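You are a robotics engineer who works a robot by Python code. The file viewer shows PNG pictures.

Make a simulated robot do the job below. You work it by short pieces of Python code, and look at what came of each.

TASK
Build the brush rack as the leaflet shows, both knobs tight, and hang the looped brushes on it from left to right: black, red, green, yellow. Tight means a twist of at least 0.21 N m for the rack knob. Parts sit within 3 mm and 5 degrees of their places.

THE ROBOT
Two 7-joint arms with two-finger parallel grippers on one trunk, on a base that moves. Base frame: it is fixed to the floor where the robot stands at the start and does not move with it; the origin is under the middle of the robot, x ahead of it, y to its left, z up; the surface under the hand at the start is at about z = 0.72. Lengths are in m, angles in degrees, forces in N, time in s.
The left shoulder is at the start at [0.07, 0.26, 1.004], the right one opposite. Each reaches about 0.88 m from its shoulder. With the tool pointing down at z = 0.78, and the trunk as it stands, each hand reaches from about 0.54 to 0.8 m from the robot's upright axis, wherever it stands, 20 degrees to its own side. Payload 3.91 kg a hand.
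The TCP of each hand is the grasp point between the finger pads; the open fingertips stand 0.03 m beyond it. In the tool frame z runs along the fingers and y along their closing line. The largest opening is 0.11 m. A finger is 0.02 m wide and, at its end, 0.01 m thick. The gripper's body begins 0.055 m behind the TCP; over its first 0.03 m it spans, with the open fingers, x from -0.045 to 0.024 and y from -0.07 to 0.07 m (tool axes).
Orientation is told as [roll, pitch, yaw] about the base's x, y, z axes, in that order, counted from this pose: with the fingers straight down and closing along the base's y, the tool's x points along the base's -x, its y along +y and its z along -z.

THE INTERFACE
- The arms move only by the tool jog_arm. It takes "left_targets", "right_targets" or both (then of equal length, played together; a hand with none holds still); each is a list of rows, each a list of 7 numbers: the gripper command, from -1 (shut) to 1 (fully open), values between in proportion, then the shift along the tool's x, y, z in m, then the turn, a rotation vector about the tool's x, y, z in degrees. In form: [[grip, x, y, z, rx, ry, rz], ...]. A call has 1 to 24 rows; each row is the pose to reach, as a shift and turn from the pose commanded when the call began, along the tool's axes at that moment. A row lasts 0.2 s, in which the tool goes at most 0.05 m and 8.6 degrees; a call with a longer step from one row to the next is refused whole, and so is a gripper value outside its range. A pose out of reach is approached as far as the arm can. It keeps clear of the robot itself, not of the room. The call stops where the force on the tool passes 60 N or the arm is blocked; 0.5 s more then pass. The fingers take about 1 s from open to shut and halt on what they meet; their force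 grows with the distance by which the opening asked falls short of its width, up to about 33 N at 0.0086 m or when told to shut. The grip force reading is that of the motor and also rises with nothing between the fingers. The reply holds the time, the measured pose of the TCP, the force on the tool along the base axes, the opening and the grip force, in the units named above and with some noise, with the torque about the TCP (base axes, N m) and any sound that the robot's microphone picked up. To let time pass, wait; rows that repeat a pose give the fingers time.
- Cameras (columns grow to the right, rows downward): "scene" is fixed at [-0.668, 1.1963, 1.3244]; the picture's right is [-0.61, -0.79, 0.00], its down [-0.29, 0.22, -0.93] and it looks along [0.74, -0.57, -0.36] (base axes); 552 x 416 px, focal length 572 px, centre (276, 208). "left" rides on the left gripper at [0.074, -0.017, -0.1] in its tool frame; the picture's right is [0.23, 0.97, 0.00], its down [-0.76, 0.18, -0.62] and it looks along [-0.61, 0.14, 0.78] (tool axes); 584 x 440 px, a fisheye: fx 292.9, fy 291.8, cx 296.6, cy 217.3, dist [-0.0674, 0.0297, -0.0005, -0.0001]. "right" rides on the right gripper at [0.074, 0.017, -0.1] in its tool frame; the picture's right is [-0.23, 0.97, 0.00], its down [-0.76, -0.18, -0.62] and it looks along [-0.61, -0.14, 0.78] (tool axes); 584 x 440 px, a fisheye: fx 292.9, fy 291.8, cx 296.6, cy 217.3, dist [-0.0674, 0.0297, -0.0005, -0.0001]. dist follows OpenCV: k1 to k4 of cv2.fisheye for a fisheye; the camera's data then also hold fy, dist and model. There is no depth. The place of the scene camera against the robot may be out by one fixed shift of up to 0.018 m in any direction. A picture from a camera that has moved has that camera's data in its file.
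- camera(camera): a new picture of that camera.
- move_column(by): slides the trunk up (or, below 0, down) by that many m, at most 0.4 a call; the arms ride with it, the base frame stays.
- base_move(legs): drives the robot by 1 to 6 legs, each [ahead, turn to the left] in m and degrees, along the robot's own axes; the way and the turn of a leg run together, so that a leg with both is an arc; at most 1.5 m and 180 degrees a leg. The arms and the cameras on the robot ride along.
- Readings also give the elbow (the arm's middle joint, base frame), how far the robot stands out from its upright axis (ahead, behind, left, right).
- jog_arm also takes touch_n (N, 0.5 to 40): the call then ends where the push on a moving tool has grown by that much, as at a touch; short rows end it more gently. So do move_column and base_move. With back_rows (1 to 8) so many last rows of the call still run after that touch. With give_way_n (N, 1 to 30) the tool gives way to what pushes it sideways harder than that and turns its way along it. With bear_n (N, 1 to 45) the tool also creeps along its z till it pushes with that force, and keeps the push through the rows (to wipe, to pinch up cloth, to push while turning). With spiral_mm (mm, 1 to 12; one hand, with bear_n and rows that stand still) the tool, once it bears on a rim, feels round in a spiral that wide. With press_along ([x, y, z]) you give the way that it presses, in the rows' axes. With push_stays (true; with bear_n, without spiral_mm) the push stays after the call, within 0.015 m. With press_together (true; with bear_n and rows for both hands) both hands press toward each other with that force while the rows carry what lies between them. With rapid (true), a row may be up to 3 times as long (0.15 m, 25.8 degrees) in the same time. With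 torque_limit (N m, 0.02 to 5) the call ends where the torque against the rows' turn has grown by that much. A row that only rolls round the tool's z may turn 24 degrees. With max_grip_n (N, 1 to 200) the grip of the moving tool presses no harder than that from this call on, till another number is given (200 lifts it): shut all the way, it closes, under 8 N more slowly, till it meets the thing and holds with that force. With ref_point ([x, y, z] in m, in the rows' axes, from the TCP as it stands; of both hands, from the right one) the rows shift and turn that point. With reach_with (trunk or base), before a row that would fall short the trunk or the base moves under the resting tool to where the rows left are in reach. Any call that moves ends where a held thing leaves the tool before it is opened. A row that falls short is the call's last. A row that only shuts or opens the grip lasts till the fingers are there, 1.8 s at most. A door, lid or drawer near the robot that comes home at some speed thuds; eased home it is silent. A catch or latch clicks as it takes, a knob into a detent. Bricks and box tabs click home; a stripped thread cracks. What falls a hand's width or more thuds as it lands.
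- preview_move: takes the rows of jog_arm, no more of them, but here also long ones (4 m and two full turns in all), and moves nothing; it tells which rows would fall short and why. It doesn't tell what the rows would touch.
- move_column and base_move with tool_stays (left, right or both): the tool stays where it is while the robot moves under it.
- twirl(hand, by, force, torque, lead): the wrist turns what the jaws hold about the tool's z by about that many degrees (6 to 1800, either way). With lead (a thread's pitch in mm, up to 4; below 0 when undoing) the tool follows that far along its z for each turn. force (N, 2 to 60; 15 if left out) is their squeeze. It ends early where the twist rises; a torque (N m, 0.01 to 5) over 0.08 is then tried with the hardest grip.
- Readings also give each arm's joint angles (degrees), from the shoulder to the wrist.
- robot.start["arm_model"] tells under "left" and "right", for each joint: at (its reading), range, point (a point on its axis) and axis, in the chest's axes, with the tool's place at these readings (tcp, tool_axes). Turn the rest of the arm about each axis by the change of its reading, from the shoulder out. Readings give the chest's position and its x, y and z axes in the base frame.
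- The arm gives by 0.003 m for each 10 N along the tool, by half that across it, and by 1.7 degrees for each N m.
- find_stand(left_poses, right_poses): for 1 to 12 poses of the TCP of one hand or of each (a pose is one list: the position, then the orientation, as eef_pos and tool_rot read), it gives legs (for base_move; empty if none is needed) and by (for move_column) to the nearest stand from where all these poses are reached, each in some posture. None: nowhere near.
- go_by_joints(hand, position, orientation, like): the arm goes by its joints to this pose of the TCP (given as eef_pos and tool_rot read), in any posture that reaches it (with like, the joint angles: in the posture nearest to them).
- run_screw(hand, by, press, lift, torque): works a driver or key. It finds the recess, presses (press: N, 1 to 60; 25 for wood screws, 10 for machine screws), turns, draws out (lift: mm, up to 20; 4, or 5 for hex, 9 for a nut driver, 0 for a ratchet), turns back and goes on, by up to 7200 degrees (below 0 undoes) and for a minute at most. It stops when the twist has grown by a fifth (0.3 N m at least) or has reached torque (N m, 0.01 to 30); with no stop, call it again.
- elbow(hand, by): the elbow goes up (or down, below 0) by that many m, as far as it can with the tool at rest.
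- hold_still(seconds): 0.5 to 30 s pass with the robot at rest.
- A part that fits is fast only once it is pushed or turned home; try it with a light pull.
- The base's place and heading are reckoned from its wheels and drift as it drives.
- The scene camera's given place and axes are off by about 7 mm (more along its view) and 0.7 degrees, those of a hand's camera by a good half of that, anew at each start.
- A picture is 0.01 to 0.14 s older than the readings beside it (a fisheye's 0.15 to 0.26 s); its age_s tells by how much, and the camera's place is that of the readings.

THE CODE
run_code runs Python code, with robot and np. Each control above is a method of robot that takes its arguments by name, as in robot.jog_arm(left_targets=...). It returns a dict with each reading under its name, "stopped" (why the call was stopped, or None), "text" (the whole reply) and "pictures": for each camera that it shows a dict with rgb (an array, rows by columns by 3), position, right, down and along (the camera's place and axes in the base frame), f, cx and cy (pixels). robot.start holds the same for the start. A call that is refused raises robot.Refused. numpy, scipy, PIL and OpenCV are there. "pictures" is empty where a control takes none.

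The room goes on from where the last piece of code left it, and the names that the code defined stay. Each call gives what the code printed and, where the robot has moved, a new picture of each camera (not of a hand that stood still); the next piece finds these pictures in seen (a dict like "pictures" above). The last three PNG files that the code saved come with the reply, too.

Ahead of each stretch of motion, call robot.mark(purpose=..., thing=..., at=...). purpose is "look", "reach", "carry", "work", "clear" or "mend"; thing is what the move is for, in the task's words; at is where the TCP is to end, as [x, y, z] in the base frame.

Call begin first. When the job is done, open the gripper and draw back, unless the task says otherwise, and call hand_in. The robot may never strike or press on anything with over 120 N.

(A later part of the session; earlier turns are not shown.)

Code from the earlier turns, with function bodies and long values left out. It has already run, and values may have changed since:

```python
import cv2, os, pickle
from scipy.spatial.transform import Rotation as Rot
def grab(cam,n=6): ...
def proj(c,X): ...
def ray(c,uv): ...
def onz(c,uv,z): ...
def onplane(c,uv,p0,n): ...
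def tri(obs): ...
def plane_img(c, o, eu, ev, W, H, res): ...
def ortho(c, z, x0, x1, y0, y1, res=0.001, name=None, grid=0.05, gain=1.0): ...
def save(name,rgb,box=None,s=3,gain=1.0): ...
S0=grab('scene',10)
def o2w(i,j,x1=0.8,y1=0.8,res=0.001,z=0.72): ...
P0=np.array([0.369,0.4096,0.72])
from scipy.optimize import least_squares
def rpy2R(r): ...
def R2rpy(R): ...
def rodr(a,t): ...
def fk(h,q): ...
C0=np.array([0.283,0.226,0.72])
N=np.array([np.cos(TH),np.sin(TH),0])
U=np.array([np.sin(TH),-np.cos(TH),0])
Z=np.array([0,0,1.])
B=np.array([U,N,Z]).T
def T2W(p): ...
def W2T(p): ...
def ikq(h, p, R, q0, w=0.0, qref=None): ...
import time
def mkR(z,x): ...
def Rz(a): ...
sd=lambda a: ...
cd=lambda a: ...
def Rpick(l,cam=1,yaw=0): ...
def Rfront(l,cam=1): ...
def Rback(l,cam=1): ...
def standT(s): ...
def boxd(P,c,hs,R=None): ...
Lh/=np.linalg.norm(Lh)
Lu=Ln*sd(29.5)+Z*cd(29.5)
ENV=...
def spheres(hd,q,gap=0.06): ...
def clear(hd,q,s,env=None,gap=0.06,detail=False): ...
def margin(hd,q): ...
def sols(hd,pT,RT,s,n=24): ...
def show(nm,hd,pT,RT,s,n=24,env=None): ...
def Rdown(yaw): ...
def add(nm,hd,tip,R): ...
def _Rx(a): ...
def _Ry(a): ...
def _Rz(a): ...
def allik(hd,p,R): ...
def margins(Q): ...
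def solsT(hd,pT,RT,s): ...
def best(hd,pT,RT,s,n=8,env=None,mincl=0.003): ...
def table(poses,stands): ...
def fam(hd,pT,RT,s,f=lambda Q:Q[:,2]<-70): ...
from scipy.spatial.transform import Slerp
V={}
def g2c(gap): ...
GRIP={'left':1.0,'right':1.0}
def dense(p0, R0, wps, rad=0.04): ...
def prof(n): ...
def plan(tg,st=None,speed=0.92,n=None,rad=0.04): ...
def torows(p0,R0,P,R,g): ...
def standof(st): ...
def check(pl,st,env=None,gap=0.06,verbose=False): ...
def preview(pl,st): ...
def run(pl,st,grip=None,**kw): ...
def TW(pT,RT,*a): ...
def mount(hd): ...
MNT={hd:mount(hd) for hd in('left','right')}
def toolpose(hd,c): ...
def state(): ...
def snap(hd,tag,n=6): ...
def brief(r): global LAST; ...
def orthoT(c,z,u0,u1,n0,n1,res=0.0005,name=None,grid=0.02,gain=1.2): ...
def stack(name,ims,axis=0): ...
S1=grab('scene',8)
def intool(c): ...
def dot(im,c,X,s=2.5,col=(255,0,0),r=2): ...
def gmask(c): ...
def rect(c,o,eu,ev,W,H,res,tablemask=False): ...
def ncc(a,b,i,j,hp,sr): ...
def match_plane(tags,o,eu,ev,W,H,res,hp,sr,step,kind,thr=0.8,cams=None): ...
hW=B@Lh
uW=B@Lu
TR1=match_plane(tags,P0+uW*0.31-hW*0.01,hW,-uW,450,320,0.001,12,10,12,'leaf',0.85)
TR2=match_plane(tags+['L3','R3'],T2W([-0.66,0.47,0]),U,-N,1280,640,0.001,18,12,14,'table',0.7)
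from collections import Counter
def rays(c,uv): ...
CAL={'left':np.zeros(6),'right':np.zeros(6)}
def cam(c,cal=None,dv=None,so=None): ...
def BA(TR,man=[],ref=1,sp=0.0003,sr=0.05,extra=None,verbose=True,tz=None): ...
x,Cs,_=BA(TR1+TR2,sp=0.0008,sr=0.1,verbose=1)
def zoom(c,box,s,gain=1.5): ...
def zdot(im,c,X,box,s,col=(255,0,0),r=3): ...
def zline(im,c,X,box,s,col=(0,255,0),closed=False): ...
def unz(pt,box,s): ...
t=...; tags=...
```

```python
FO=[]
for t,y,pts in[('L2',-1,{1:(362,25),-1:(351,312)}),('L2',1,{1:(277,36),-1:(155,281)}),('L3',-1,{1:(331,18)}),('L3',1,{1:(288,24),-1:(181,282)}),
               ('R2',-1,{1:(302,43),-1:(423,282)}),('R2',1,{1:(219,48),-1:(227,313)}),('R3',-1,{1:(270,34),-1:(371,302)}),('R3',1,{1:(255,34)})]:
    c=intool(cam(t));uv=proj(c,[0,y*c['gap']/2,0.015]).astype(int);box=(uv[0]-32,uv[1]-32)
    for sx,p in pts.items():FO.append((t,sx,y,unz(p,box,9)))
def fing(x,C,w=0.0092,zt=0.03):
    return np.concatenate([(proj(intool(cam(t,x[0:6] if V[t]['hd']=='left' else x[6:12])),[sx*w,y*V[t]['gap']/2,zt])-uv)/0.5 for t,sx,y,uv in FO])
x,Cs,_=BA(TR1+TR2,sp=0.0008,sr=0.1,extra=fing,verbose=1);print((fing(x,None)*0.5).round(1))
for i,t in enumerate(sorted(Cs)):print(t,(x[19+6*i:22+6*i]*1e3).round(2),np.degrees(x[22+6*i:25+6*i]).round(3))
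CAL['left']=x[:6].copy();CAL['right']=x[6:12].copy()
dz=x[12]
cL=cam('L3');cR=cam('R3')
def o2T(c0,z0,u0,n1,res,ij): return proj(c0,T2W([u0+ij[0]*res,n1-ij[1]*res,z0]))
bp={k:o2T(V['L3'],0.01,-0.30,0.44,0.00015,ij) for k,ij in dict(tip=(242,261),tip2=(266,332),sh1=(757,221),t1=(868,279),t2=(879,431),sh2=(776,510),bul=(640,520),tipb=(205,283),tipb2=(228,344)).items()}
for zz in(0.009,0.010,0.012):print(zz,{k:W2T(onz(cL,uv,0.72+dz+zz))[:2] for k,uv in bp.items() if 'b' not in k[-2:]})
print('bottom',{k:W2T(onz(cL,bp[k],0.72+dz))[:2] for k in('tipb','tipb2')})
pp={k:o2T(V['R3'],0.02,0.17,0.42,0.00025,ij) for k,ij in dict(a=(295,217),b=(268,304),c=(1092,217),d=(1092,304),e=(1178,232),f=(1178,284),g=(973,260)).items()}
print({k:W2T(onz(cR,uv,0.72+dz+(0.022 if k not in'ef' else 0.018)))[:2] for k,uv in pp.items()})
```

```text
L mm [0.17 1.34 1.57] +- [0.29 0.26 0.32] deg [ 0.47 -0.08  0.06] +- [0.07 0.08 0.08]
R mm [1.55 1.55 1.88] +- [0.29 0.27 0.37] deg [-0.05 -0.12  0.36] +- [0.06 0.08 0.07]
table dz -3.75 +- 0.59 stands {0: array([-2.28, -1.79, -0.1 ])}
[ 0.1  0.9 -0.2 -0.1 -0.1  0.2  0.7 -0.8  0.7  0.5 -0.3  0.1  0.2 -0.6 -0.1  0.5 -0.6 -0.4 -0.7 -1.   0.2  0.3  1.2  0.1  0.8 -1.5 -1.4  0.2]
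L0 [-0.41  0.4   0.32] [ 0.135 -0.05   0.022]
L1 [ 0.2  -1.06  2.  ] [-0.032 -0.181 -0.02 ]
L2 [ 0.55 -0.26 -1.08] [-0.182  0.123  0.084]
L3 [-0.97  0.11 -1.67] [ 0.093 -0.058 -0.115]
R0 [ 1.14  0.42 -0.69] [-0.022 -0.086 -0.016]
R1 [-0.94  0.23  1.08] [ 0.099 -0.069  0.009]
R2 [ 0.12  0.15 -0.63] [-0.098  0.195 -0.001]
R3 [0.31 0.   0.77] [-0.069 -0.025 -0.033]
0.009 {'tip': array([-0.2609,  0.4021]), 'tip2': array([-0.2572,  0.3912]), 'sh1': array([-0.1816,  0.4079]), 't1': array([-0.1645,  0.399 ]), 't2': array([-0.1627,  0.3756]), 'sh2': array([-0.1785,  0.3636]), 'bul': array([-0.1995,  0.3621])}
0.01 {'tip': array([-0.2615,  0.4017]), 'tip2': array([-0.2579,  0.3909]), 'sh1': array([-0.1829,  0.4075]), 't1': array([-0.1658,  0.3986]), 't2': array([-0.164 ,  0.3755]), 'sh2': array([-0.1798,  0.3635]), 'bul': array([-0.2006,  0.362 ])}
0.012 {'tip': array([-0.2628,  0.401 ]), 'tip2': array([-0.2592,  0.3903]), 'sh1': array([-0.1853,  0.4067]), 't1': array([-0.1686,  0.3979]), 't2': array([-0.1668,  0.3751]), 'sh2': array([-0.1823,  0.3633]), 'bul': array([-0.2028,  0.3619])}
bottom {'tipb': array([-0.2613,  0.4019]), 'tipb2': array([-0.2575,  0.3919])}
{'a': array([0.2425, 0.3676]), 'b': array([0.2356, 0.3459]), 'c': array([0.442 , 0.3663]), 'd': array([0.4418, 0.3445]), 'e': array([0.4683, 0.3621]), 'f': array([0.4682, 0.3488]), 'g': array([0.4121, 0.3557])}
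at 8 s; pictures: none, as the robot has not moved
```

```python
cL=Cs['L3'];cR=Cs['R3']
q_={k:W2T(onz(cL,uv,0.72+dz+0.01)) for k,uv in bp.items()};print(q_)
ax=q_['sh1']-q_['tip'];ax/=np.linalg.norm(ax);yaw=np.degrees(np.arctan2(ax[1],ax[0]));print(yaw)
RL=Rpick(25,-1,yaw);tipL=(q_['sh1']+q_['sh2'])/2-ax*0.0125;tipL[2]=dz+0.0039+0.003;pL=tipL-0.03*RL[:,2]
q_={k:W2T(onz(cR,uv,0.72+dz+0.022)) for k,uv in pp.items()};m1=(q_['a']+q_['b'])/2;m2=(q_['c']+q_['d'])/2;ax=(m2-m1)/np.linalg.norm(m2-m1)
RR=Rpick(0,-1,np.degrees(np.arctan2(ax[1],ax[0])));tipR=m2-ax*0.11;tipR[2]=dz+0.0025;pR=tipR-0.03*RR[:,2]
st=state()
for hd,c in(('left',cL),('right',cR)):st[hd]['p']=c['p'];st[hd]['R']=c['R']
pl,st=plan({'left':[TW(pL-0.015*RL[:,2],RL,0.01),TW(pL,RL)],'right':[TW(pR+[0,0,0.028],RR,0.01),TW(pR,RR)]},st,n=5);check(pl,st)
r=run(pl,st)
snap('left','L4');snap('right','R4')
d=(B@RL).T@np.array([0,0,-1.])
r=robot.jog_arm(left_targets=[[GRIP['left'],*map(float,d*0.001*k),0,0,0] for k in range(1,8)],touch_n=2.0);brief(r)
st=state();print('left tip corner z',W2T(st['left']['p']+st['left']['R']@[0.0092,0,0.03]), 'target',tipL, W2T(st['left']['p']+st['left']['R']@[0,0,0.03]))
```

```text
{'tip': array([-0.2629,  0.4004,  0.0063]), 'tip2': array([-0.2593,  0.3897,  0.0063]), 'sh1': array([-0.1853,  0.4059,  0.0063]), 't1': array([-0.1686,  0.3971,  0.0063]), 't2': array([-0.1669,  0.3742,  0.0063]), 'sh2': array([-0.1824,  0.3624,  0.0063]), 'bul': array([-0.2029,  0.361 ,  0.0063]), 'tipb': array([-0.2685,  0.3971,  0.0063]), 'tipb2': array([-0.265 ,  0.3879,  0.0063])}
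4.076411791644148
left rows 5 min margin 29 clear (np.float64(0.013480350584239556), 'wall', 23, 4) bad [] end q [  86.   47. -115.   61.  -51.   32.   31.]
right rows 5 min margin 19 clear (np.float64(0.03793146977086035), 'wall', 24, 0) bad [] end q [  93.    3. -128.   64.  -56.   18. -118.]
t=9.1 stopped=None
  L T[-0.2083  0.3824  0.031 ] gap 0.0652 gf 0.0 F[-0.9  0.5  3.3] M[-0.04  0.04 -0.04] q[  87.   46. -117.   61.  -50.   34.   32.]
  R T[0.3317 0.3583 0.0296] gap 0.0464 gf 0.0 F[2.8 1.7 7. ] M[-0.15 -0.02  0.03] q[  93.    2. -129.   64.  -56.   19. -118.] 
  chest z 1.124 ["left joints allow a turn about the tool's z of: [220.0, -160.0]", "right joints allow a turn about the tool's z of: [310.0, -60.0]"]
t=9.9 stopped=stopped in row 2 (left hand): the force on the tool changed by as much as was asked; the commanded pose now lies on the row's line, as far along as the tool got
  L T[-0.2081  0.3821  0.0309] gap 0.0657 gf 0.0 F[-0.2 -1.2  0.5] M[-0.   -0.01  0.  ] q[  87.   46. -117.   61.  -50.   34.   32.]
  R T[0.3318 0.3583 0.0296] gap 0.0466 gf 0.0 F[-0.4 -0.2  0.2] M[0.01 0.02 0.01] q[  93.    2. -129.   64.  -56.   19. -118.] 
  chest z 1.124 ["left joints allow a turn about the tool's z of: [220.0, -160.0]", "stopped in row 2 (left hand): the force on the tool changed by as much as was asked; the commanded pose now lies on the row's line, as far along as the tool got"]
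left tip corner z [-0.2031  0.3837  0.0006] target [-0.1963  0.3832  0.0032] [-0.1948  0.3843  0.0045]
at 10 s; pictures: scene, right, left
```

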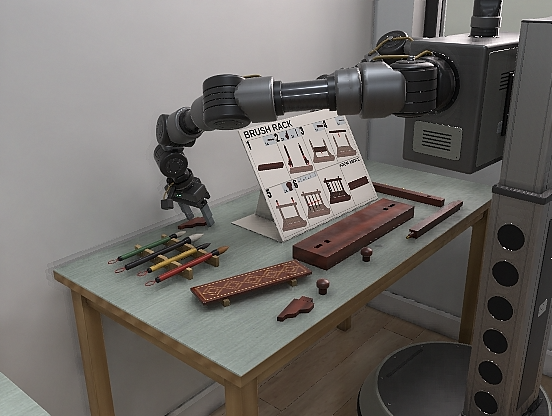

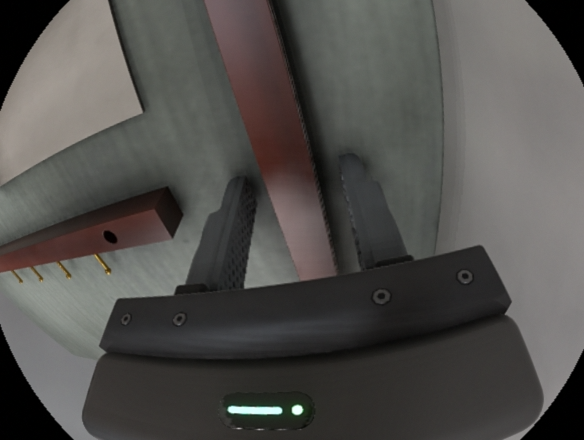

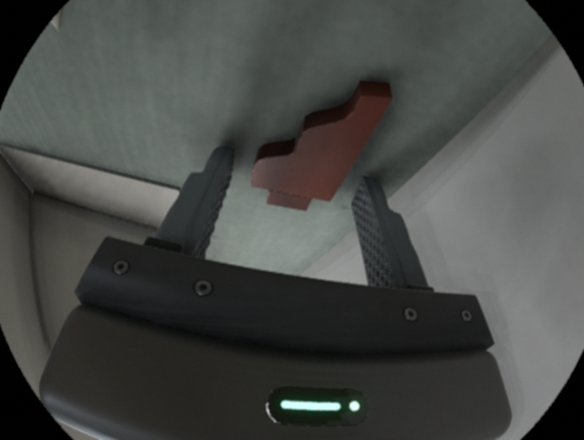

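```python
snap('left','L5');snap('right','R5')
for a,b in(('L4','L5'),('R4','R5')):
    print(a,b,(B.T@(V[b]['p']-V[a]['p'])*1e3).round(2),Rot.from_matrix(V[b]['R']@V[a]['R'].T).as_rotvec(degrees=True).round(3))
    g=lambda t:V[t]['rgb'].mean(2)[20:140,300 if a[0]=='L' else 60:420 if a[0]=='L' else 300].astype(np.float32)
    print(cv2.phaseCorrelate(g(a),g(b),cv2.createHanningWindow(g(a).shape[::-1],cv2.CV_32F)))
TR3=match_plane(['L3','L5'],T2W([-0.36,0.45,0]),U,-N,500,420,0.0005,16,10,14,'table',0.75)
TR4=match_plane(['R3','R5'],T2W([0.2,0.45,0]),U,-N,640,560,0.0005,16,10,14,'table',0.75)
print(len(TR3),len(TR4))
for zt in(0.03,0.028,0.026):
    x,Cs,_=BA(TR1+TR2+TR3+TR4,sp=0.0006,sr=0.1,extra=lambda x,C:fing(x,C,0.009,zt),verbose=1,tz=0.0);print(zt,np.abs(fing(x,None,0.009,zt)*0.5).mean())
    print({t:(x[19+6*i:22+6*i]*1e3).round(1) for i,t in enumerate(sorted(Cs))})
```

```text
L4 L5 [ 0.01 -0.28 -0.03] [-0.051  0.137 -0.019]
((2.1365183951563296, 0.27761144298702334), 0.9299060662587484)
R4 R5 [ 0.11 -0.02  0.01] [-0.006  0.005  0.008]
((0.2538486666011721, -0.14875663918370208), 0.9638330374823676)
179 120
L mm [ 0.97  0.76 -0.11] +- [0.31 0.33 0.41] deg [ 0.48 -0.19 -0.03] +- [0.07 0.07 0.07]
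R mm [2.55 2.29 0.25] +- [0.31 0.33 0.47] deg [-0.01 -0.25  0.31] +- [0.06 0.07 0.07]
table dz -0.73 +- 0.26 stands {0: array([-1.56, -1.73, -0.03])}
0.03 1.063438043542541
{'L0': array([-0.4,  0.5,  0.7]), 'L1': array([-0.1, -0.9,  2. ]), 'L2': array([ 0.4,  0.1, -1. ]), 'L3': array([-0.3, -1. , -0.5]), 'L5': array([-0.3,  0.3,  0.3]), 'R0': array([ 1.4,  0.2, -0.5]), 'R1': array([-0.9,  0.2,  1. ]), 'R2': array([ 0.8,  0.4, -0.5]), 'R3': array([ 0.7, -0.3,  0.8]), 'R5': array([-1.3,  0.5,  0.7])}
L mm [ 0.3   1.23 -0.79] +- [0.28 0.25 0.32] deg [ 0.47 -0.14  0.03] +- [0.06 0.07 0.07]
R mm [ 1.84  1.65 -0.46] +- [0.27 0.26 0.35] deg [-0.03 -0.2   0.33] +- [0.06 0.07 0.07]
table dz -0.51 +- 0.25 stands {0: array([-1.88, -1.84, -0.06])}
0.028 0.6953042853085317
{'L0': array([-0.4,  0.3,  0.6]), 'L1': array([ 0.1, -1.1,  2.1]), 'L2': array([ 0.5, -0.3, -0.9]), 'L3': array([-0.4, -0.8, -0.8]), 'L5': array([-0.3,  0.4, -0.1]), 'R0': array([ 1.2,  0.5, -0.6]), 'R1': array([-0.9,  0.3,  1.1]), 'R2': array([ 0.5,  0.3, -0.5]), 'R3': array([ 0.8, -0.3,  0.6]), 'R5': array([-1.2,  0.6,  0.4])}
L mm [ 0.06  1.27 -2.27] +- [0.28 0.25 0.3 ] deg [ 0.45 -0.1   0.06] +- [0.06 0.07 0.07]
R mm [ 1.56  1.53 -2.01] +- [0.27 0.25 0.34] deg [-0.05 -0.15  0.35] +- [0.06 0.07 0.07]
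table dz -0.01 +- 0.24 stands {0: array([-2.3 , -1.88, -0.08])}
0.026 0.6352506312014684
{'L0': array([-0.3,  0.5,  0.4]), 'L1': array([ 0.2, -0.9,  2.1]), 'L2': array([ 0.4, -0.2, -1. ]), 'L3': array([-0.3, -0.7, -1.2]), 'L5': array([-0.1,  0.5, -0.6]), 'R0': array([ 1.1,  0.3, -0.7]), 'R1': array([-0.9,  0.1,  1.1]), 'R2': array([ 0.1,  0. , -0.5]), 'R3': array([ 0.9, -0.3,  0.4]), 'R5': array([-1. ,  0.7,  0. ])}
at 10 s; pictures: none, as the robot has not moved
```

```python
x,Cs,_=BA(TR1+TR2+TR3+TR4,sp=0.0007,sr=0.1,extra=lambda x,C:fing(x,C,0.009,0.0265),verbose=1,tz=0.0)
CAL['left']=x[:6].copy();CAL['right']=x[6:12].copy()
def rel(hd,dT,st,g,rot=(0,0,0)):
    R=st[hd]['R'];return [float(g),*map(float,R.T@(B@np.array(dT,float))),*map(float,R.T@(B@np.array(rot,float)))]
st=state()
robot.mark(purpose='reach',thing='far bracket and far post (grip)',at=list(map(float,st['left']['p'])))
r=robot.jog_arm(left_targets=[rel('left',(0,0,0.0007),st,GRIP['left']),rel('left',(0,0,0.0007),st,-1)],right_targets=[rel('right',(0,-0.0015,0.001),st,GRIP['right']),rel('right',(0,-0.0015,0.001),st,-1)]);brief(r)
GRIP['left']=GRIP['right']=-1
snap('left','L6');snap('right','R6')
stack('a.png',[orthoT(cam(t),0.01,-0.28,-0.15,0.35,0.42,0.00012,None,0.01) for t in('L5','L6')])
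stack('b.png',[orthoT(cam(t),0.022,0.22,0.44,0.32,0.40,0.0002,None,0.01) for t in('R5','R6')])
```

```text
L mm [ 0.07  1.29 -1.87] +- [0.28 0.25 0.31] deg [ 0.46 -0.11  0.05] +- [0.07 0.08 0.07]
R mm [ 1.6   1.54 -1.63] +- [0.28 0.25 0.35] deg [-0.05 -0.15  0.34] +- [0.06 0.07 0.07]
table dz -0.14 +- 0.25 stands {0: array([-2.17, -1.86, -0.08])}
t=11.2 stopped=None
  L T[-0.2082  0.3821  0.0309] gap 0.0427 gf 33.0 F[ 0.4 -0.9  0. ] M[-0.02  0.03  0.02] q[  87.   46. -117.   61.  -50.   34.   32.]
  R T[0.3323 0.356  0.0306] gap 0.0211 gf 32.4 F[-0.2 -0.7  1.6] M[-0.01 -0.07  0.03] q[  94.    2. -129.   64.  -56.   19. -118.] 
  chest z 1.124 ["left joints allow a turn about the tool's z of: [220.0, -160.0]", "right joints allow a turn about the tool's z of: [310.0, -60.0]"]
at 11 s; pictures: scene, right, left, a.png, b.png
```

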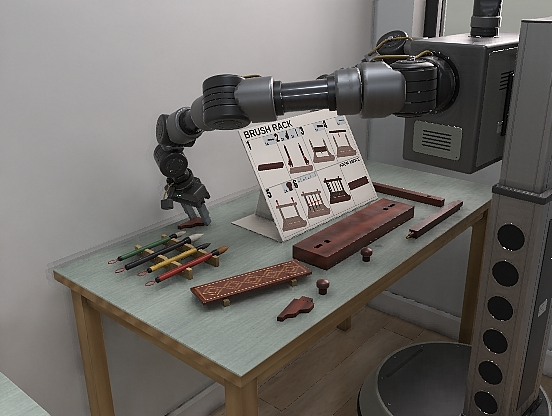

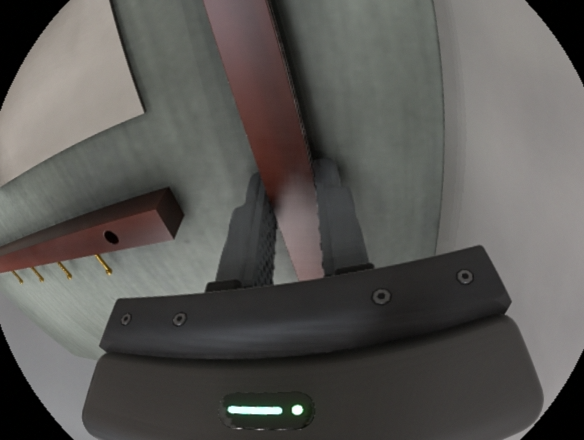

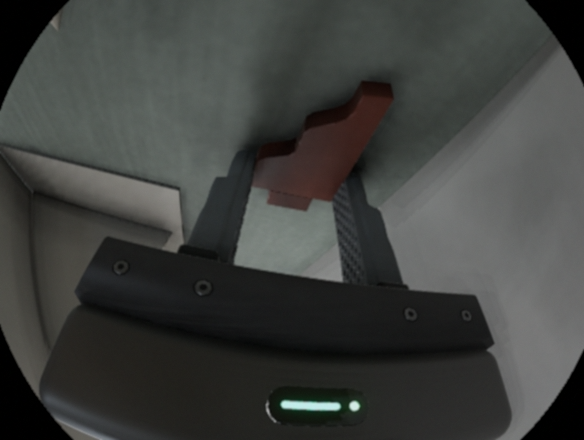

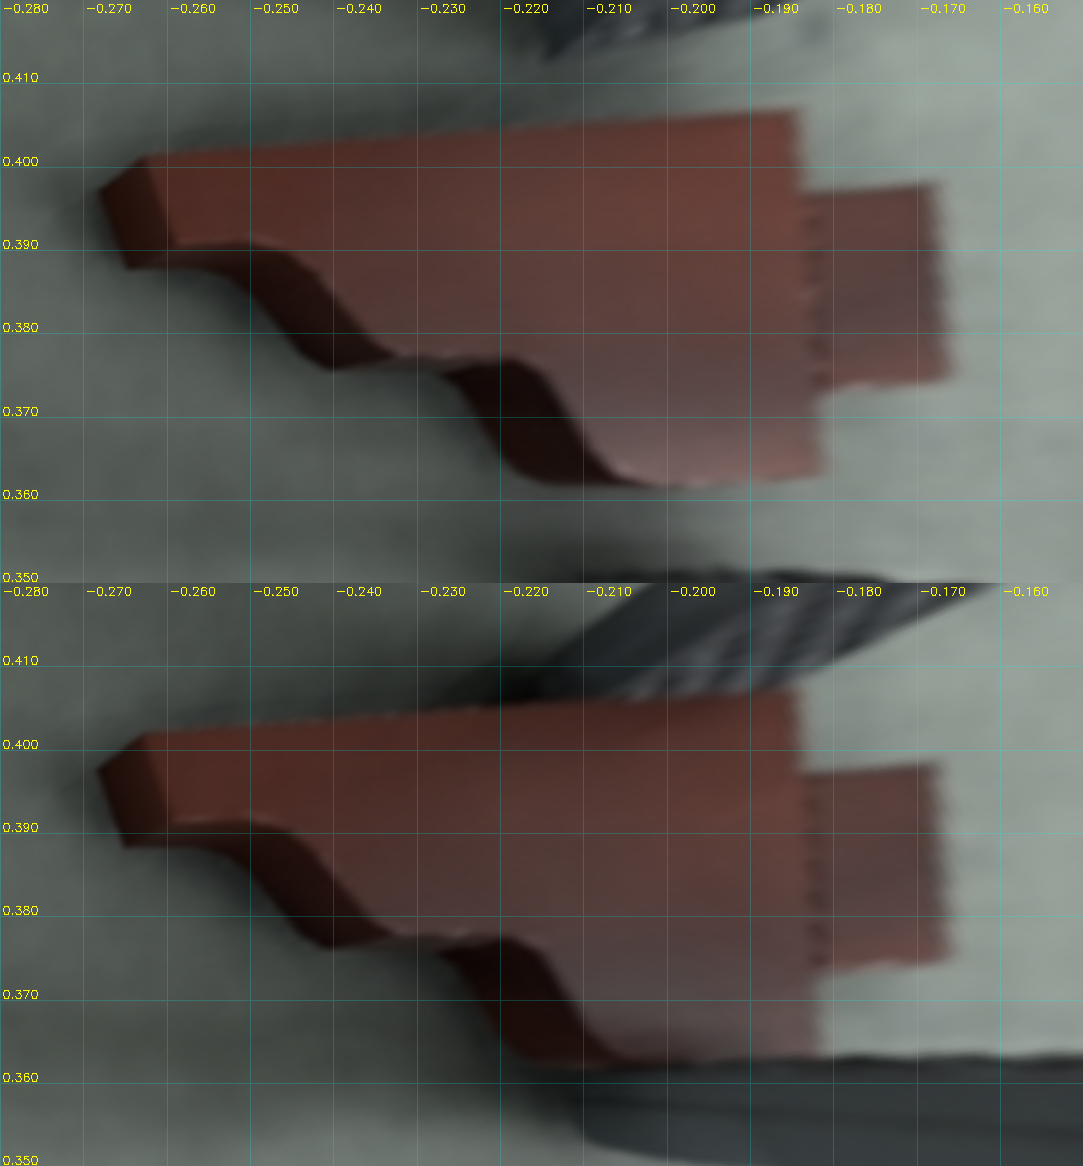

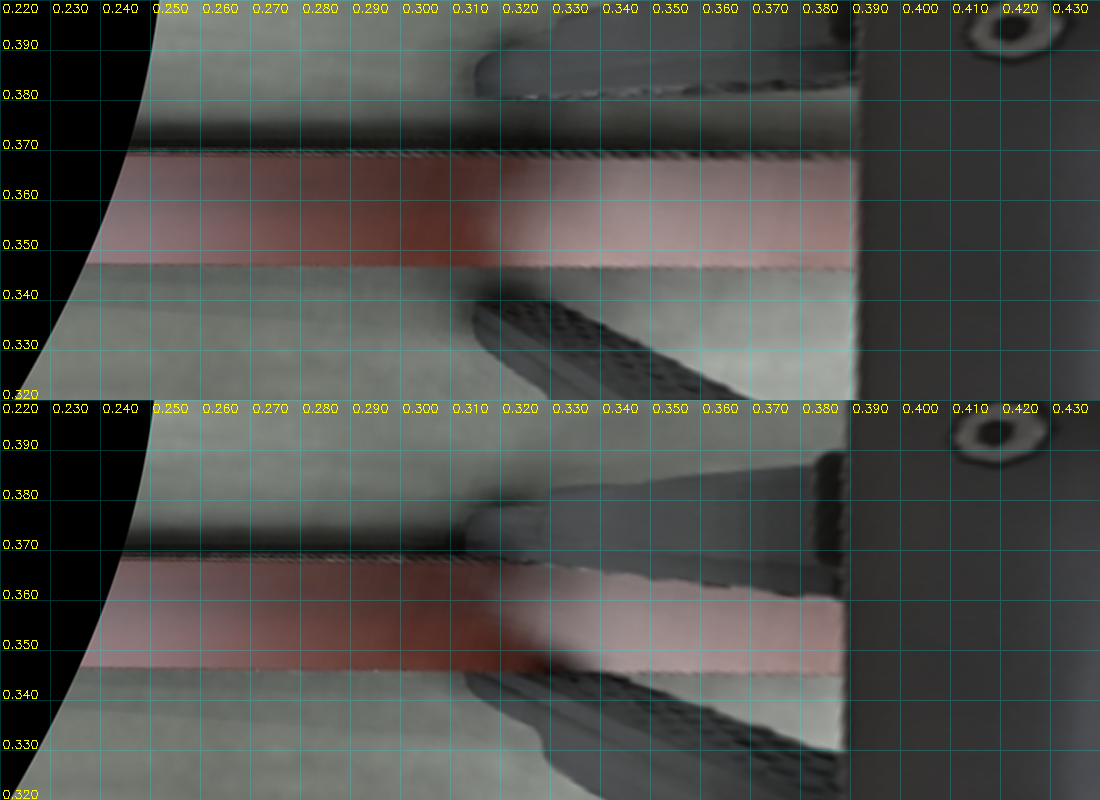

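```python
def T4(p,R):T=np.eye(4);T[:3,:3]=R;T[:3,3]=p;return T
inv=np.linalg.inv
def toolT(c): return T4(W2T(c['p']),B.T@c['R'])
# part frames, columns (f,g,a): f = face that lay upward, g = straight edge / groove side, a = up in the rack
def lying(p,yaw): return T4(p,Rz(yaw)@np.array([[0,0,1],[0,1,0],[-1,0,0]],float).T)
def upright(p,side,yaw=0): return T4(p,Rz(yaw)@(np.array([[0,-1,0],[1,0,0],[0,0,1]],float).T if side=='L' else np.array([[0,1,0],[-1,0,0],[0,0,1]],float).T))
G={}  # tool pose in the part's frame
G['br1']=inv(lying([-0.183,0.3852,0.005],3.85))@toolT(V['L6'])
c=cam('R3');q_={k:W2T(onz(c,uv,0.72+0.022)) for k,uv in pp.items()};print(q_)
G['pB']=inv(lying([(q_['c'][0]+q_['d'][0])/2+0.001,0.3566,0.011],-0.4))@toolT(V['R6'])
print(G)
def gripT(tip,lean,side,cam=-1):
    # tool in the part frame; comes from the +f (side=1) or -f side, leaning towards +a
    z=np.array([-side*cd(lean),0,-sd(lean)]);x=np.array([-side*sd(lean),0,cd(lean)])*(-cam);R=mkR(z,x);return T4(np.array(tip)-0.03*z,R)
G['pB_L']=gripT([0.007,0,0.045],25,-1)
S2=(0,-0.61,0,1.15)
def famT(hd,T,s,f=lambda Q:Q[:,2]<-20):return fam(hd,T[:3,3],T[:3,:3],s,f)
print('br1 ins',famT('left',upright([-0.166,0,0.04],'L')@G['br1'],S2))
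print('pB ins',famT('left',upright([0.133,0,0.04],'R')@G['pB_L'],S2),famT('left',upright([0.133,0,0.075],'R')@G['pB_L'],S2))
for p in([0.0,-0.13,0.12],[0.0,-0.13,0.2],[0.05,-0.13,0.16],[0.0,-0.08,0.16],[0.0,-0.18,0.16]):
    for tilt in(0,-12):
        T=upright(p,'R',-90);T[:3,:3]=Rot.from_euler('y',tilt,degrees=True).as_matrix()@T[:3,:3]
        print(p,tilt,'R',famT('right',T@G['pB'],S2),'| L',famT('left',T@G['pB_L'],S2))
```

```text
{'a': array([0.2426, 0.3676, 0.022 ]), 'b': array([0.2357, 0.3459, 0.022 ]), 'c': array([0.4419, 0.3663, 0.022 ]), 'd': array([0.4417, 0.3446, 0.022 ]), 'e': array([0.4635, 0.3624, 0.022 ]), 'f': array([0.4634, 0.3494, 0.022 ]), 'g': array([0.412 , 0.3558, 0.022 ])}
{'br1': array([[-0.4241, -0.0001, -0.9056,  0.0266],
       [-0.0009,  1.    ,  0.0002, -0.    ],
       [ 0.9056,  0.0009, -0.4241,  0.0247],
       [ 0.    ,  0.    ,  0.    ,  1.    ]]), 'pB': array([[ 0.0004,  0.0008, -1.    ,  0.0182],
       [ 0.0005,  1.    ,  0.0008, -0.0005],
       [ 1.    , -0.0005,  0.0004,  0.1106],
       [ 0.    ,  0.    ,  0.    ,  1.    ]])}
br1 ins m 23 [  41.   30.  -89.  106.   61.  -63. -149.] cl 0.035 base/28
pB ins m 14 [  62.   -9. -103.   76.    6.  -86.  -84.] cl 0.057 base/23 m 15 [ 64.  -8. -98.  80.   1. -89. -84.] cl 0.087 base/23
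[0.0, -0.13, 0.12] 0 R m 38 [  37.   29.  -40.  106.  -45.   18. -130.] cl 0.147 base/24 | L m 35 [  58.   36.  -67.  109.  -42.    7. -120.] cl 0.125 base/11
[0.0, -0.13, 0.12] -12 R m 35 [  47.   30.  -50.  109.  -46.    9. -122.] cl 0.162 base/23 | L m 39 [  44.   35.  -54.  105.  -42.   15. -130.] cl 0.105 base/11
[0.0, -0.13, 0.2] 0 R m 31 [  43.   28.  -34.  113.  -49.   14. -118.] cl 0.177 table/3 | L m 31 [  61.   34.  -55.  113.  -53.    6. -110.] cl 0.204 base/11
[0.0, -0.13, 0.2] -12 R m 30 [  55.   29.  -45.  114.  -50.    7. -110.] cl 0.208 table/3 | L m 32 [  50.   36.  -50.  112.  -46.   12. -118.] cl 0.184 base/11
[0.05, -0.13, 0.16] 0 R m 34 [  37.   35.  -32.  110.  -49.   22. -124.] cl 0.187 base/24 | L m 35 [  60.   28.  -63.  109.  -47.    1. -114.] cl 0.164 base/11
[0.05, -0.13, 0.16] -12 R m 31 [  50.   37.  -46.  113.  -47.   14. -116.] cl 0.202 base/23 | L m 37 [  47.   28.  -51.  107.  -46.    7. -125.] cl 0.144 base/11
[0.0, -0.08, 0.16] 0 R m 45 [  49.   31.  -49.   99.  -38.   24. -124.] cl 0.184 base/24 | L m 43 [  69.   35.  -75.  101.  -38.   15. -116.] cl 0.162 base/11
[0.0, -0.08, 0.16] -12 R m 43 [  62.   32.  -63.  101.  -36.   17. -116.] cl 0.200 base/23 | L m 46 [  57.   35.  -64.   98.  -36.   21. -124.] cl 0.141 base/11
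[0.0, -0.18, 0.16] 0 R m 24 [  31.   26.  -27.  120.  -54.   10. -122.] cl 0.174 table/3 | L m 22 [  50.   34.  -50.  122.  -56.   -1. -112.] cl 0.180 base/11
[0.0, -0.18, 0.16] -12 R m 22 [  46.   31.  -44.  122.  -49.    2. -112.] cl 0.187 table/3 | L m 26 [  34.   31.  -33.  118.  -58.    6. -124.] cl 0.161 base/11
at 11 s; pictures: none, as the robot has not moved
```

```python
orthoT(cam('R0'),-0.72,0.0,1.4,-0.7,0.6,0.002,'a.png',0.1,1.8)
orthoT(S1,-0.72,-0.8,1.4,-1.2,0.6,0.002,'b.png',0.1,1.8)
```

```text
at 11 s; pictures: a.png, b.png
```

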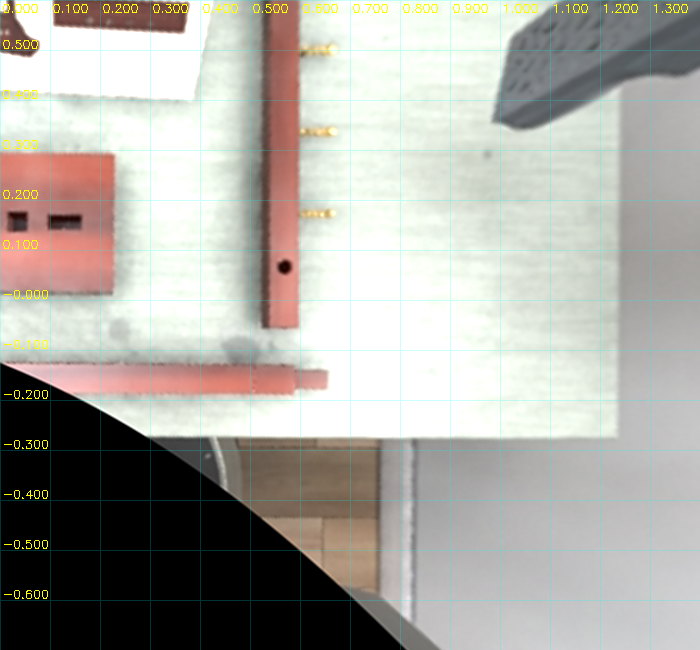

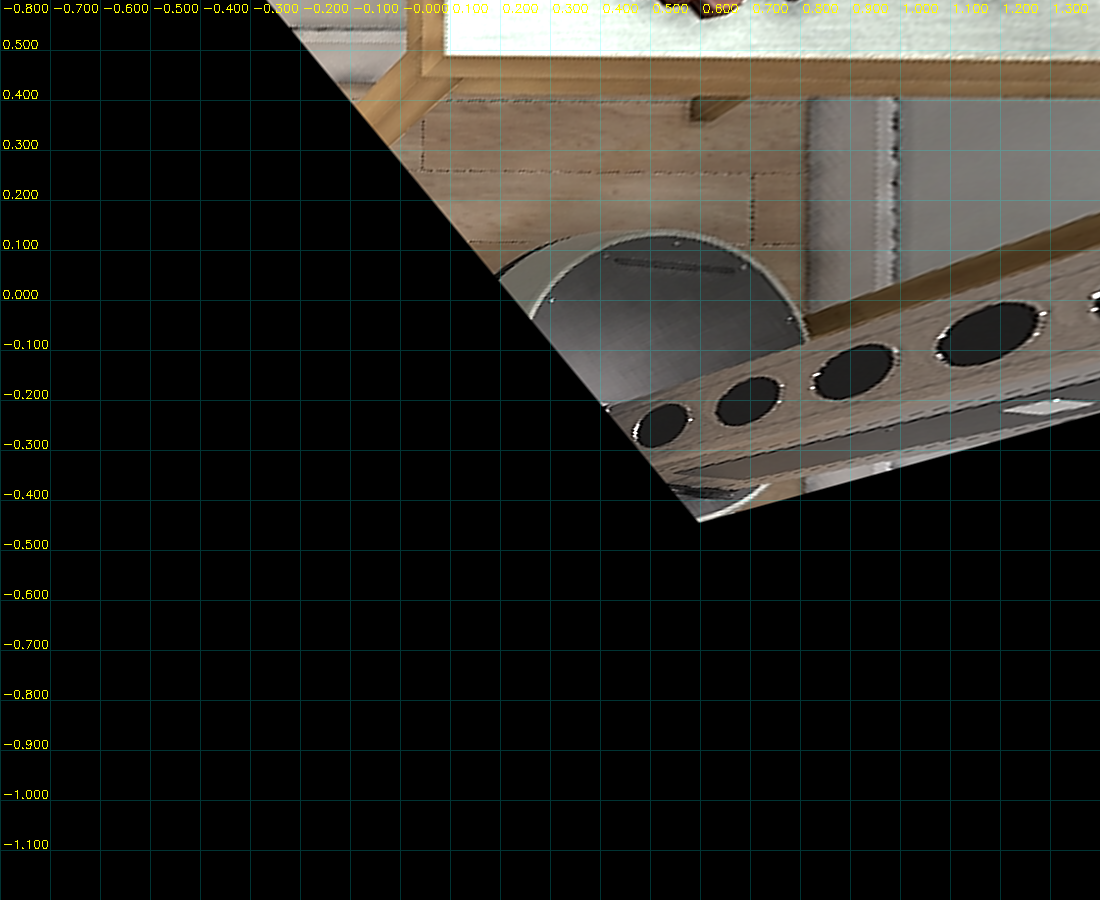

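```python
ENV['rwall']=((0.82,0,0.3),(0.1,2,1.5),None)
G['pA']=gripT([-0.005,0,0.092],30,1)
for S2 in((0,-0.61,0,1.124),(0,-0.63,0,1.124),(-0.02,-0.62,0,1.124)):
    print(S2)
    print(' br1 ins',famT('left',upright([-0.166,0,0.04],'L')@G['br1'],S2))
    print(' pB ins',famT('left',upright([0.133,0,0.04],'R')@G['pB_L'],S2))
    print(' pA ins',famT('right',upright([-0.133,0,0.04],'L')@G['pA'],S2))
    print(' pA pick',famT('right',lying([0.337,-0.114,0.011],0)@G['pA'],S2))
def drive(s,legs,n=10):
    u,nn,hh=s[:3];out=[]
    for d,a in legs:
        for i in range(n):
            hh+=a/n/2;u+=-sd(hh)*d/n;nn+=cd(hh)*d/n;hh+=a/n/2;out.append((u,nn,hh,s[3]))
    return out
st=state();s1=standof(st);S2=(0,-0.62,0,s1[3])
f=lambda x:[[-0.1,x[0]],[x[1],0],[-0.1,S2[2]-s1[2]-x[0]]]
so=least_squares(lambda x:np.array(drive(s1,f(x))[-1][:2])-S2[:2],[-25,-0.2]);legs=f(so.x);print(legs)
TL=toolT(st['left']);TRr=toolT(st['right'])
Rins=(upright([0,0,0],'L')@G['br1'])[:3,:3]
Rmid=Slerp([0,1],Rot.from_matrix([TL[:3,:3],Rz(s1[2])@Rins]))(0.5).as_matrix()
tg={'left':[TW(TL[:3,3]+[-0.01,-0.005,0.09],TL[:3,:3],0.05),TW([-0.25,0.31,0.28],Slerp([0,1],Rot.from_matrix([TL[:3,:3],Rmid]))(0.5).as_matrix(),0.08),TW([-0.12,0.28,0.37],Rmid)],
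    'right':[TW(TRr[:3,3]+[0.005,0,0.31],TRr[:3,:3],0.04),TW([0.36,0.26,0.355],TRr[:3,:3])]}
pl,st=plan(tg,st);check(pl,st);preview(pl,st)
qs={hd:best(hd,W2T(pl[hd][0][-1]),B.T@pl[hd][1][-1],s1) for hd in pl};print(qs)
for hd in pl:
    print(hd,[('%.3f %s'%clear(hd,qs[hd][2],s)[:2]) for s in drive(s1,legs)[::4]], min(clear(hd,qs[hd][2],s,detail=True)['rwall'][0] for s in drive(s1,legs)))
```

```text
(0, -0.61, 0, 1.124)
 br1 ins m 18 [  45.   30.  -92.  109.   66.  -67. -152.] cl 0.035 base/28
 pB ins m 14 [ 64.  -9. -99.  79.   3. -88. -84.] cl 0.057 base/23
 pA ins m 15 [ 61.  -8. -85.  84.   1. -92. -96.] cl 0.106 base/23
 pA pick m 10 [  97.    3. -136.   94.  -74.    3.  -92.] cl 0.029 base/28
(0, -0.63, 0, 1.124)
 br1 ins m 34 [  63.   31. -113.  107.   49.  -72. -118.] cl 0.036 base/27
 pB ins m 14 [ 63.  -9. -98.  75.   4. -85. -86.] cl 0.057 base/23
 pA ins m 15 [ 61.  -8. -83.  81.  -1. -89. -96.] cl 0.106 base/23
 pA pick m 10 [  97.    2. -137.   89.  -74.    5.  -96.] cl 0.029 base/28
(-0.02, -0.62, 0, 1.124)
 br1 ins m 25 [  67.   27. -121.  107.   59.  -76. -120.] cl 0.036 base/27
 pB ins m 11 [ 63. -12. -98.  73.   4. -85. -86.] cl 0.057 base/23
 pA ins m 18 [ 61.  -5. -83.  86.  -1. -92. -96.] cl 0.106 base/23
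 pA pick m 10 [  97.    5. -137.   93.  -74.    2.  -95.] cl 0.029 base/28
[[-0.1, np.float64(-26.487579102343318)], [np.float64(-0.21615943554081077), 0], [-0.1, np.float64(31.18757910234332)]]
left rows 12 min margin 8 clear (np.float64(0.013301598318971689), 'wall', 23, 0) bad [] end q [ 154.   42. -138.  126.  -59.    7.   38.]
right rows 12 min margin 13 clear (np.float64(0.03910149883449785), 'wall', 25, 0) bad [] end q [ 134.   15. -121.   97.  -68.   40. -106.]
every row is in reach
{'left': (np.float64(8.813385503351185), (np.float64(0.12325814936656697), 'leaf', 27), array([-26.0886, 138.1866,  41.7072, 126.0918, -58.7834,   7.2627,  38.    ])), 'right': (np.float64(21.09248904275698), (np.float64(0.1363109312723658), 'wall', 25), array([ 137.0184,   13.7244, -125.9075,   97.9535,  -61.4571,   41.8713, -104.    ]))}
left ['0.122 leaf', '0.119 leaf', '0.121 leaf', '0.146 leaf', '0.199 leaf', '0.247 chest', '0.247 chest', '0.247 chest'] 0.5519405094133172
right ['0.126 rwall', '0.087 rwall', '0.069 rwall', '0.101 rwall', '0.146 rwall', '0.186 chest', '0.186 chest', '0.186 chest'] 0.06785347125438104
at 11 s; pictures: scene
```

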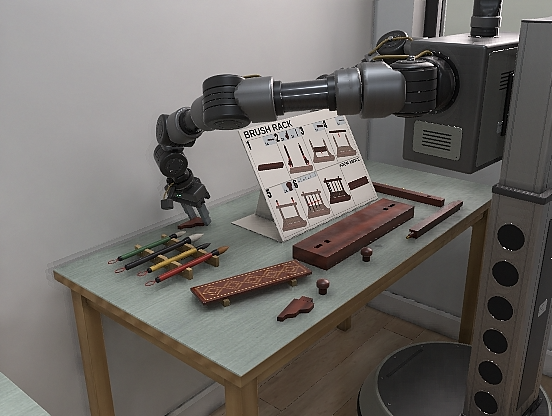

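```python
tg['left'][-1]=TW([-0.13,0.31,0.37],Rmid)
pl,st=plan(tg,speed=0.8);check(pl,st)
robot.mark(purpose='carry',thing='bracket and post to the base',at=list(map(float,pl['left'][0][-1])))
r=run(pl,st)
snap('left','L7');snap('right','R7')
def blend(a,b,box,s,name,gain=1.6):
    stack(name,[zoom(V[a],box,s,gain),zoom(V[b],box,s,gain)],1)
blend('L6','L7',(220,60,420,240),4,'a.png')
```

```text
left rows 14 min margin 12 clear (np.float64(0.013139349030979556), 'wall', 23, 0) bad [] end q [ 149.   43. -135.  119.  -62.    7.   32.]
right rows 14 min margin 12 clear (np.float64(0.03909904913851057), 'wall', 25, 0) bad [] end q [ 134.   15. -121.   97.  -68.   40. -106.]
t=14.5 stopped=None
  L T[-0.1304  0.3099  0.3704] gap 0.0427 gf 33.4 F[-0.4 -0.3  0.1] M[0.01 0.01 0.01] q[ 140.   48. -119.  119.  -74.    5.   30.]
  R T[0.3583 0.2604 0.3567] gap 0.0211 gf 32.8 F[ 0.5  0.3 -0.6] M[-0.   -0.01 -0.01] q[ 132.   15. -118.   96.  -71.   39. -107.] 
  chest z 1.125 ["left joints allow a turn about the tool's z of: [200.0, -140.0]", "right joints allow a turn about the tool's z of: [280.0, -70.0]"]
at 14 s; pictures: scene, right, left, a.png
```

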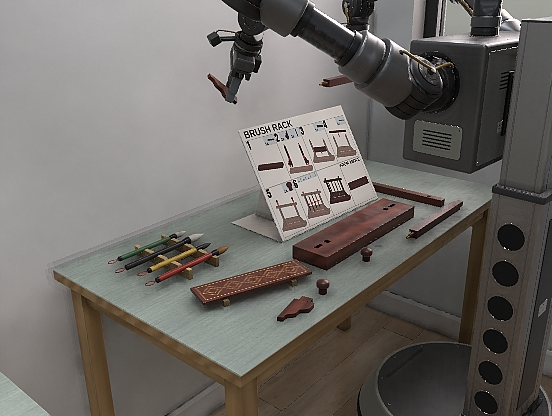

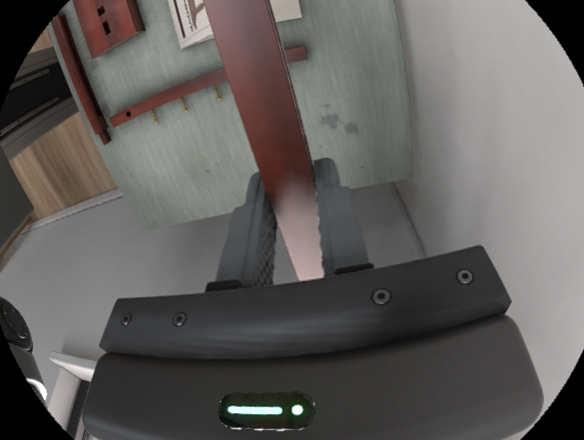

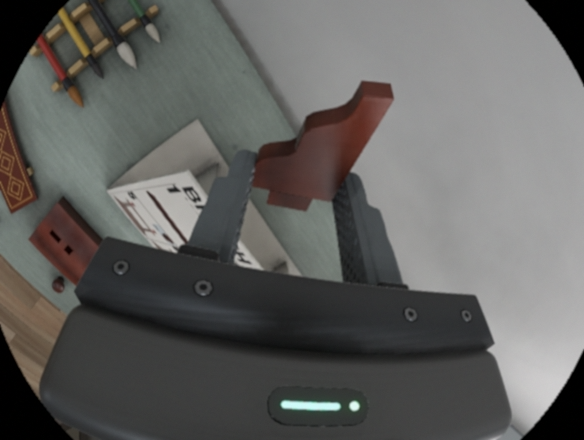

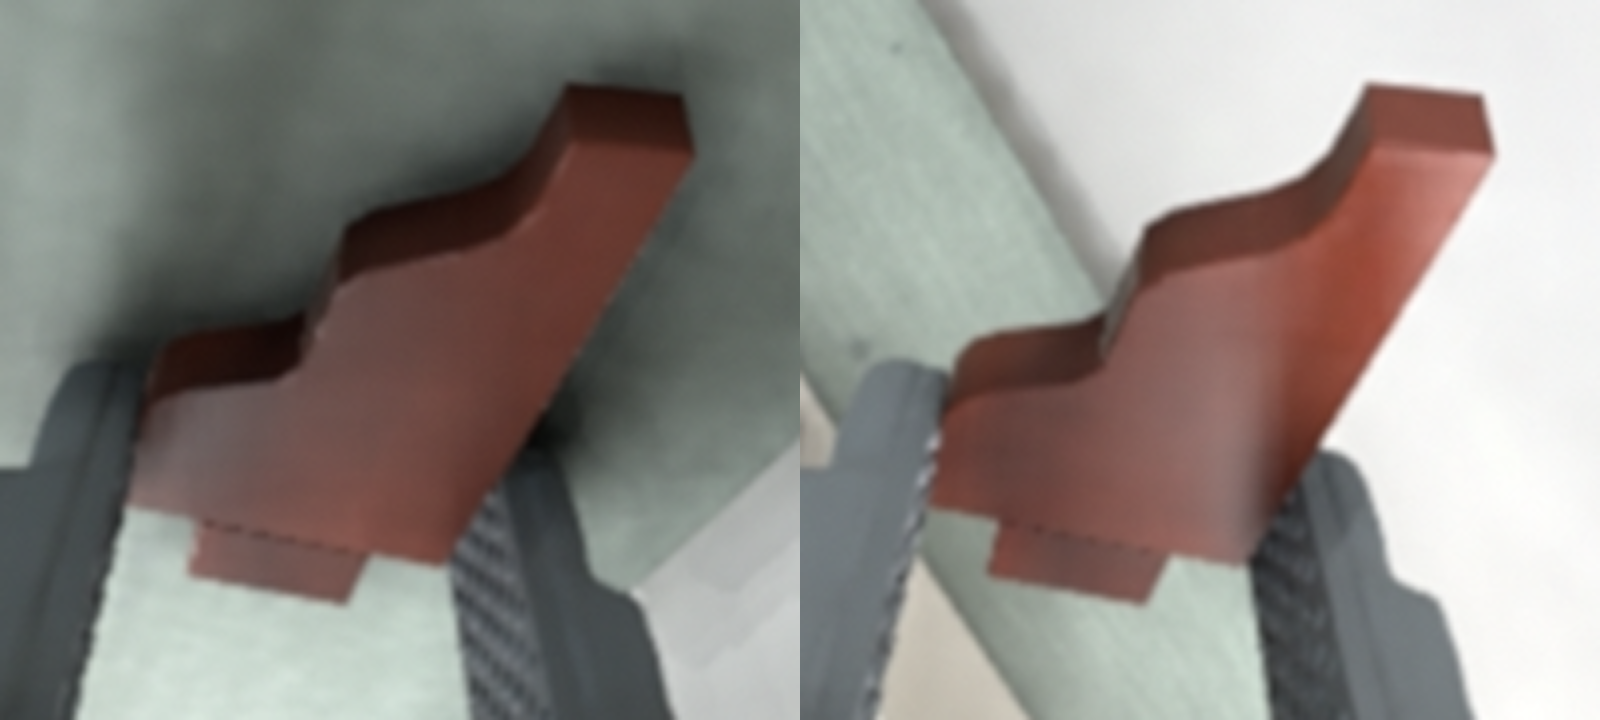

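```python
X,e=tri([(cam('R7'),(52,356)),(cam('R2'),(101,311))]);print('sill',W2T(X),e)
st=state();s1=standof(st)
so=least_squares(lambda x:np.array(drive(s1,f(x))[-1][:2])-S2[:2],[-25,-0.2]);legs=[[float(a),float(b)] for a,b in f(so.x)];print(legs)
t1,R1=standT(s1);mx=0
for s in drive(s1,legs):
    t,Rs=standT(s);S=spheres('right',st['right']['q']);Pw=t+S[:,:3]@Rs.T
    Tp=toolT(st['right'])@inv(G['pB']);ten=(Tp@[0,0,-0.03,1])[:3];ten=t+Rs@R1.T@(ten-t1)
    mx=max(mx,(Pw[:,0]+S[:,3]).max(),ten[0])
print('rightmost',mx)
```

```text
sill [0.3805 0.1217 0.4502] [array([ 1.6, 42.4]), array([ 13.6, -20.8])]
[[-0.1, -26.724372912625906], [-0.2153623933890278, 0.0], [-0.1, 31.424372912625905]]
rightmost 0.6679438233895847
at 14 s; pictures: none, as the robot has not moved
```

```python
for uu in(0.70,0.73,0.77):print(uu,W2T(onplane(cam('R7'),(52,356),T2W([uu,0,0]),U)),W2T(onplane(cam('R2'),(101,311),T2W([uu,0,0]),U)),W2T(onplane(S0,(408,72),T2W([uu,0,0]),U)))
robot.mark(purpose='carry',thing='bracket and post to the base',at=list(map(float,T2W([-0.166,-0.03,0.1]))))
r=robot.base_move(legs=legs);brief(r);STAND_ID=2
st=state();print(standof(st))
snap('left','L8');snap('right','R8')
```

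```text
0.7 [ 0.7    -0.4918  0.3122] [0.7    0.2976 0.3283] [0.7   0.229 0.33 ]
0.73 [ 0.73   -0.5476  0.3017] [0.73   0.3146 0.3143] [0.73   0.2442 0.3256]
0.77 [ 0.77   -0.6219  0.2877] [0.77   0.3371 0.2957] [0.77   0.2644 0.3196]
t=19.4 stopped=None
  L T[-0.3477 -0.0921  0.3698] gap 0.0427 gf 33.1 F[-0.1  0.2 -0.3] M[-0.   -0.02  0.02] q[ 140.   48. -119.  118.  -74.    5.   30.]
  R T[ 0.1451 -0.1029  0.3574] gap 0.0211 gf 32.9 F[ 1.1  0.4 -0.5] M[-0.02 -0.06 -0.01] q[ 133.   15. -118.   96.  -71.   39. -108.] 
  chest z 1.124 []
(np.float64(-0.004685719219599178), np.float64(-0.6211305048340446), np.float64(-0.5999999999999996), np.float64(1.1243))
at 19 s; pictures: scene, right, left
```

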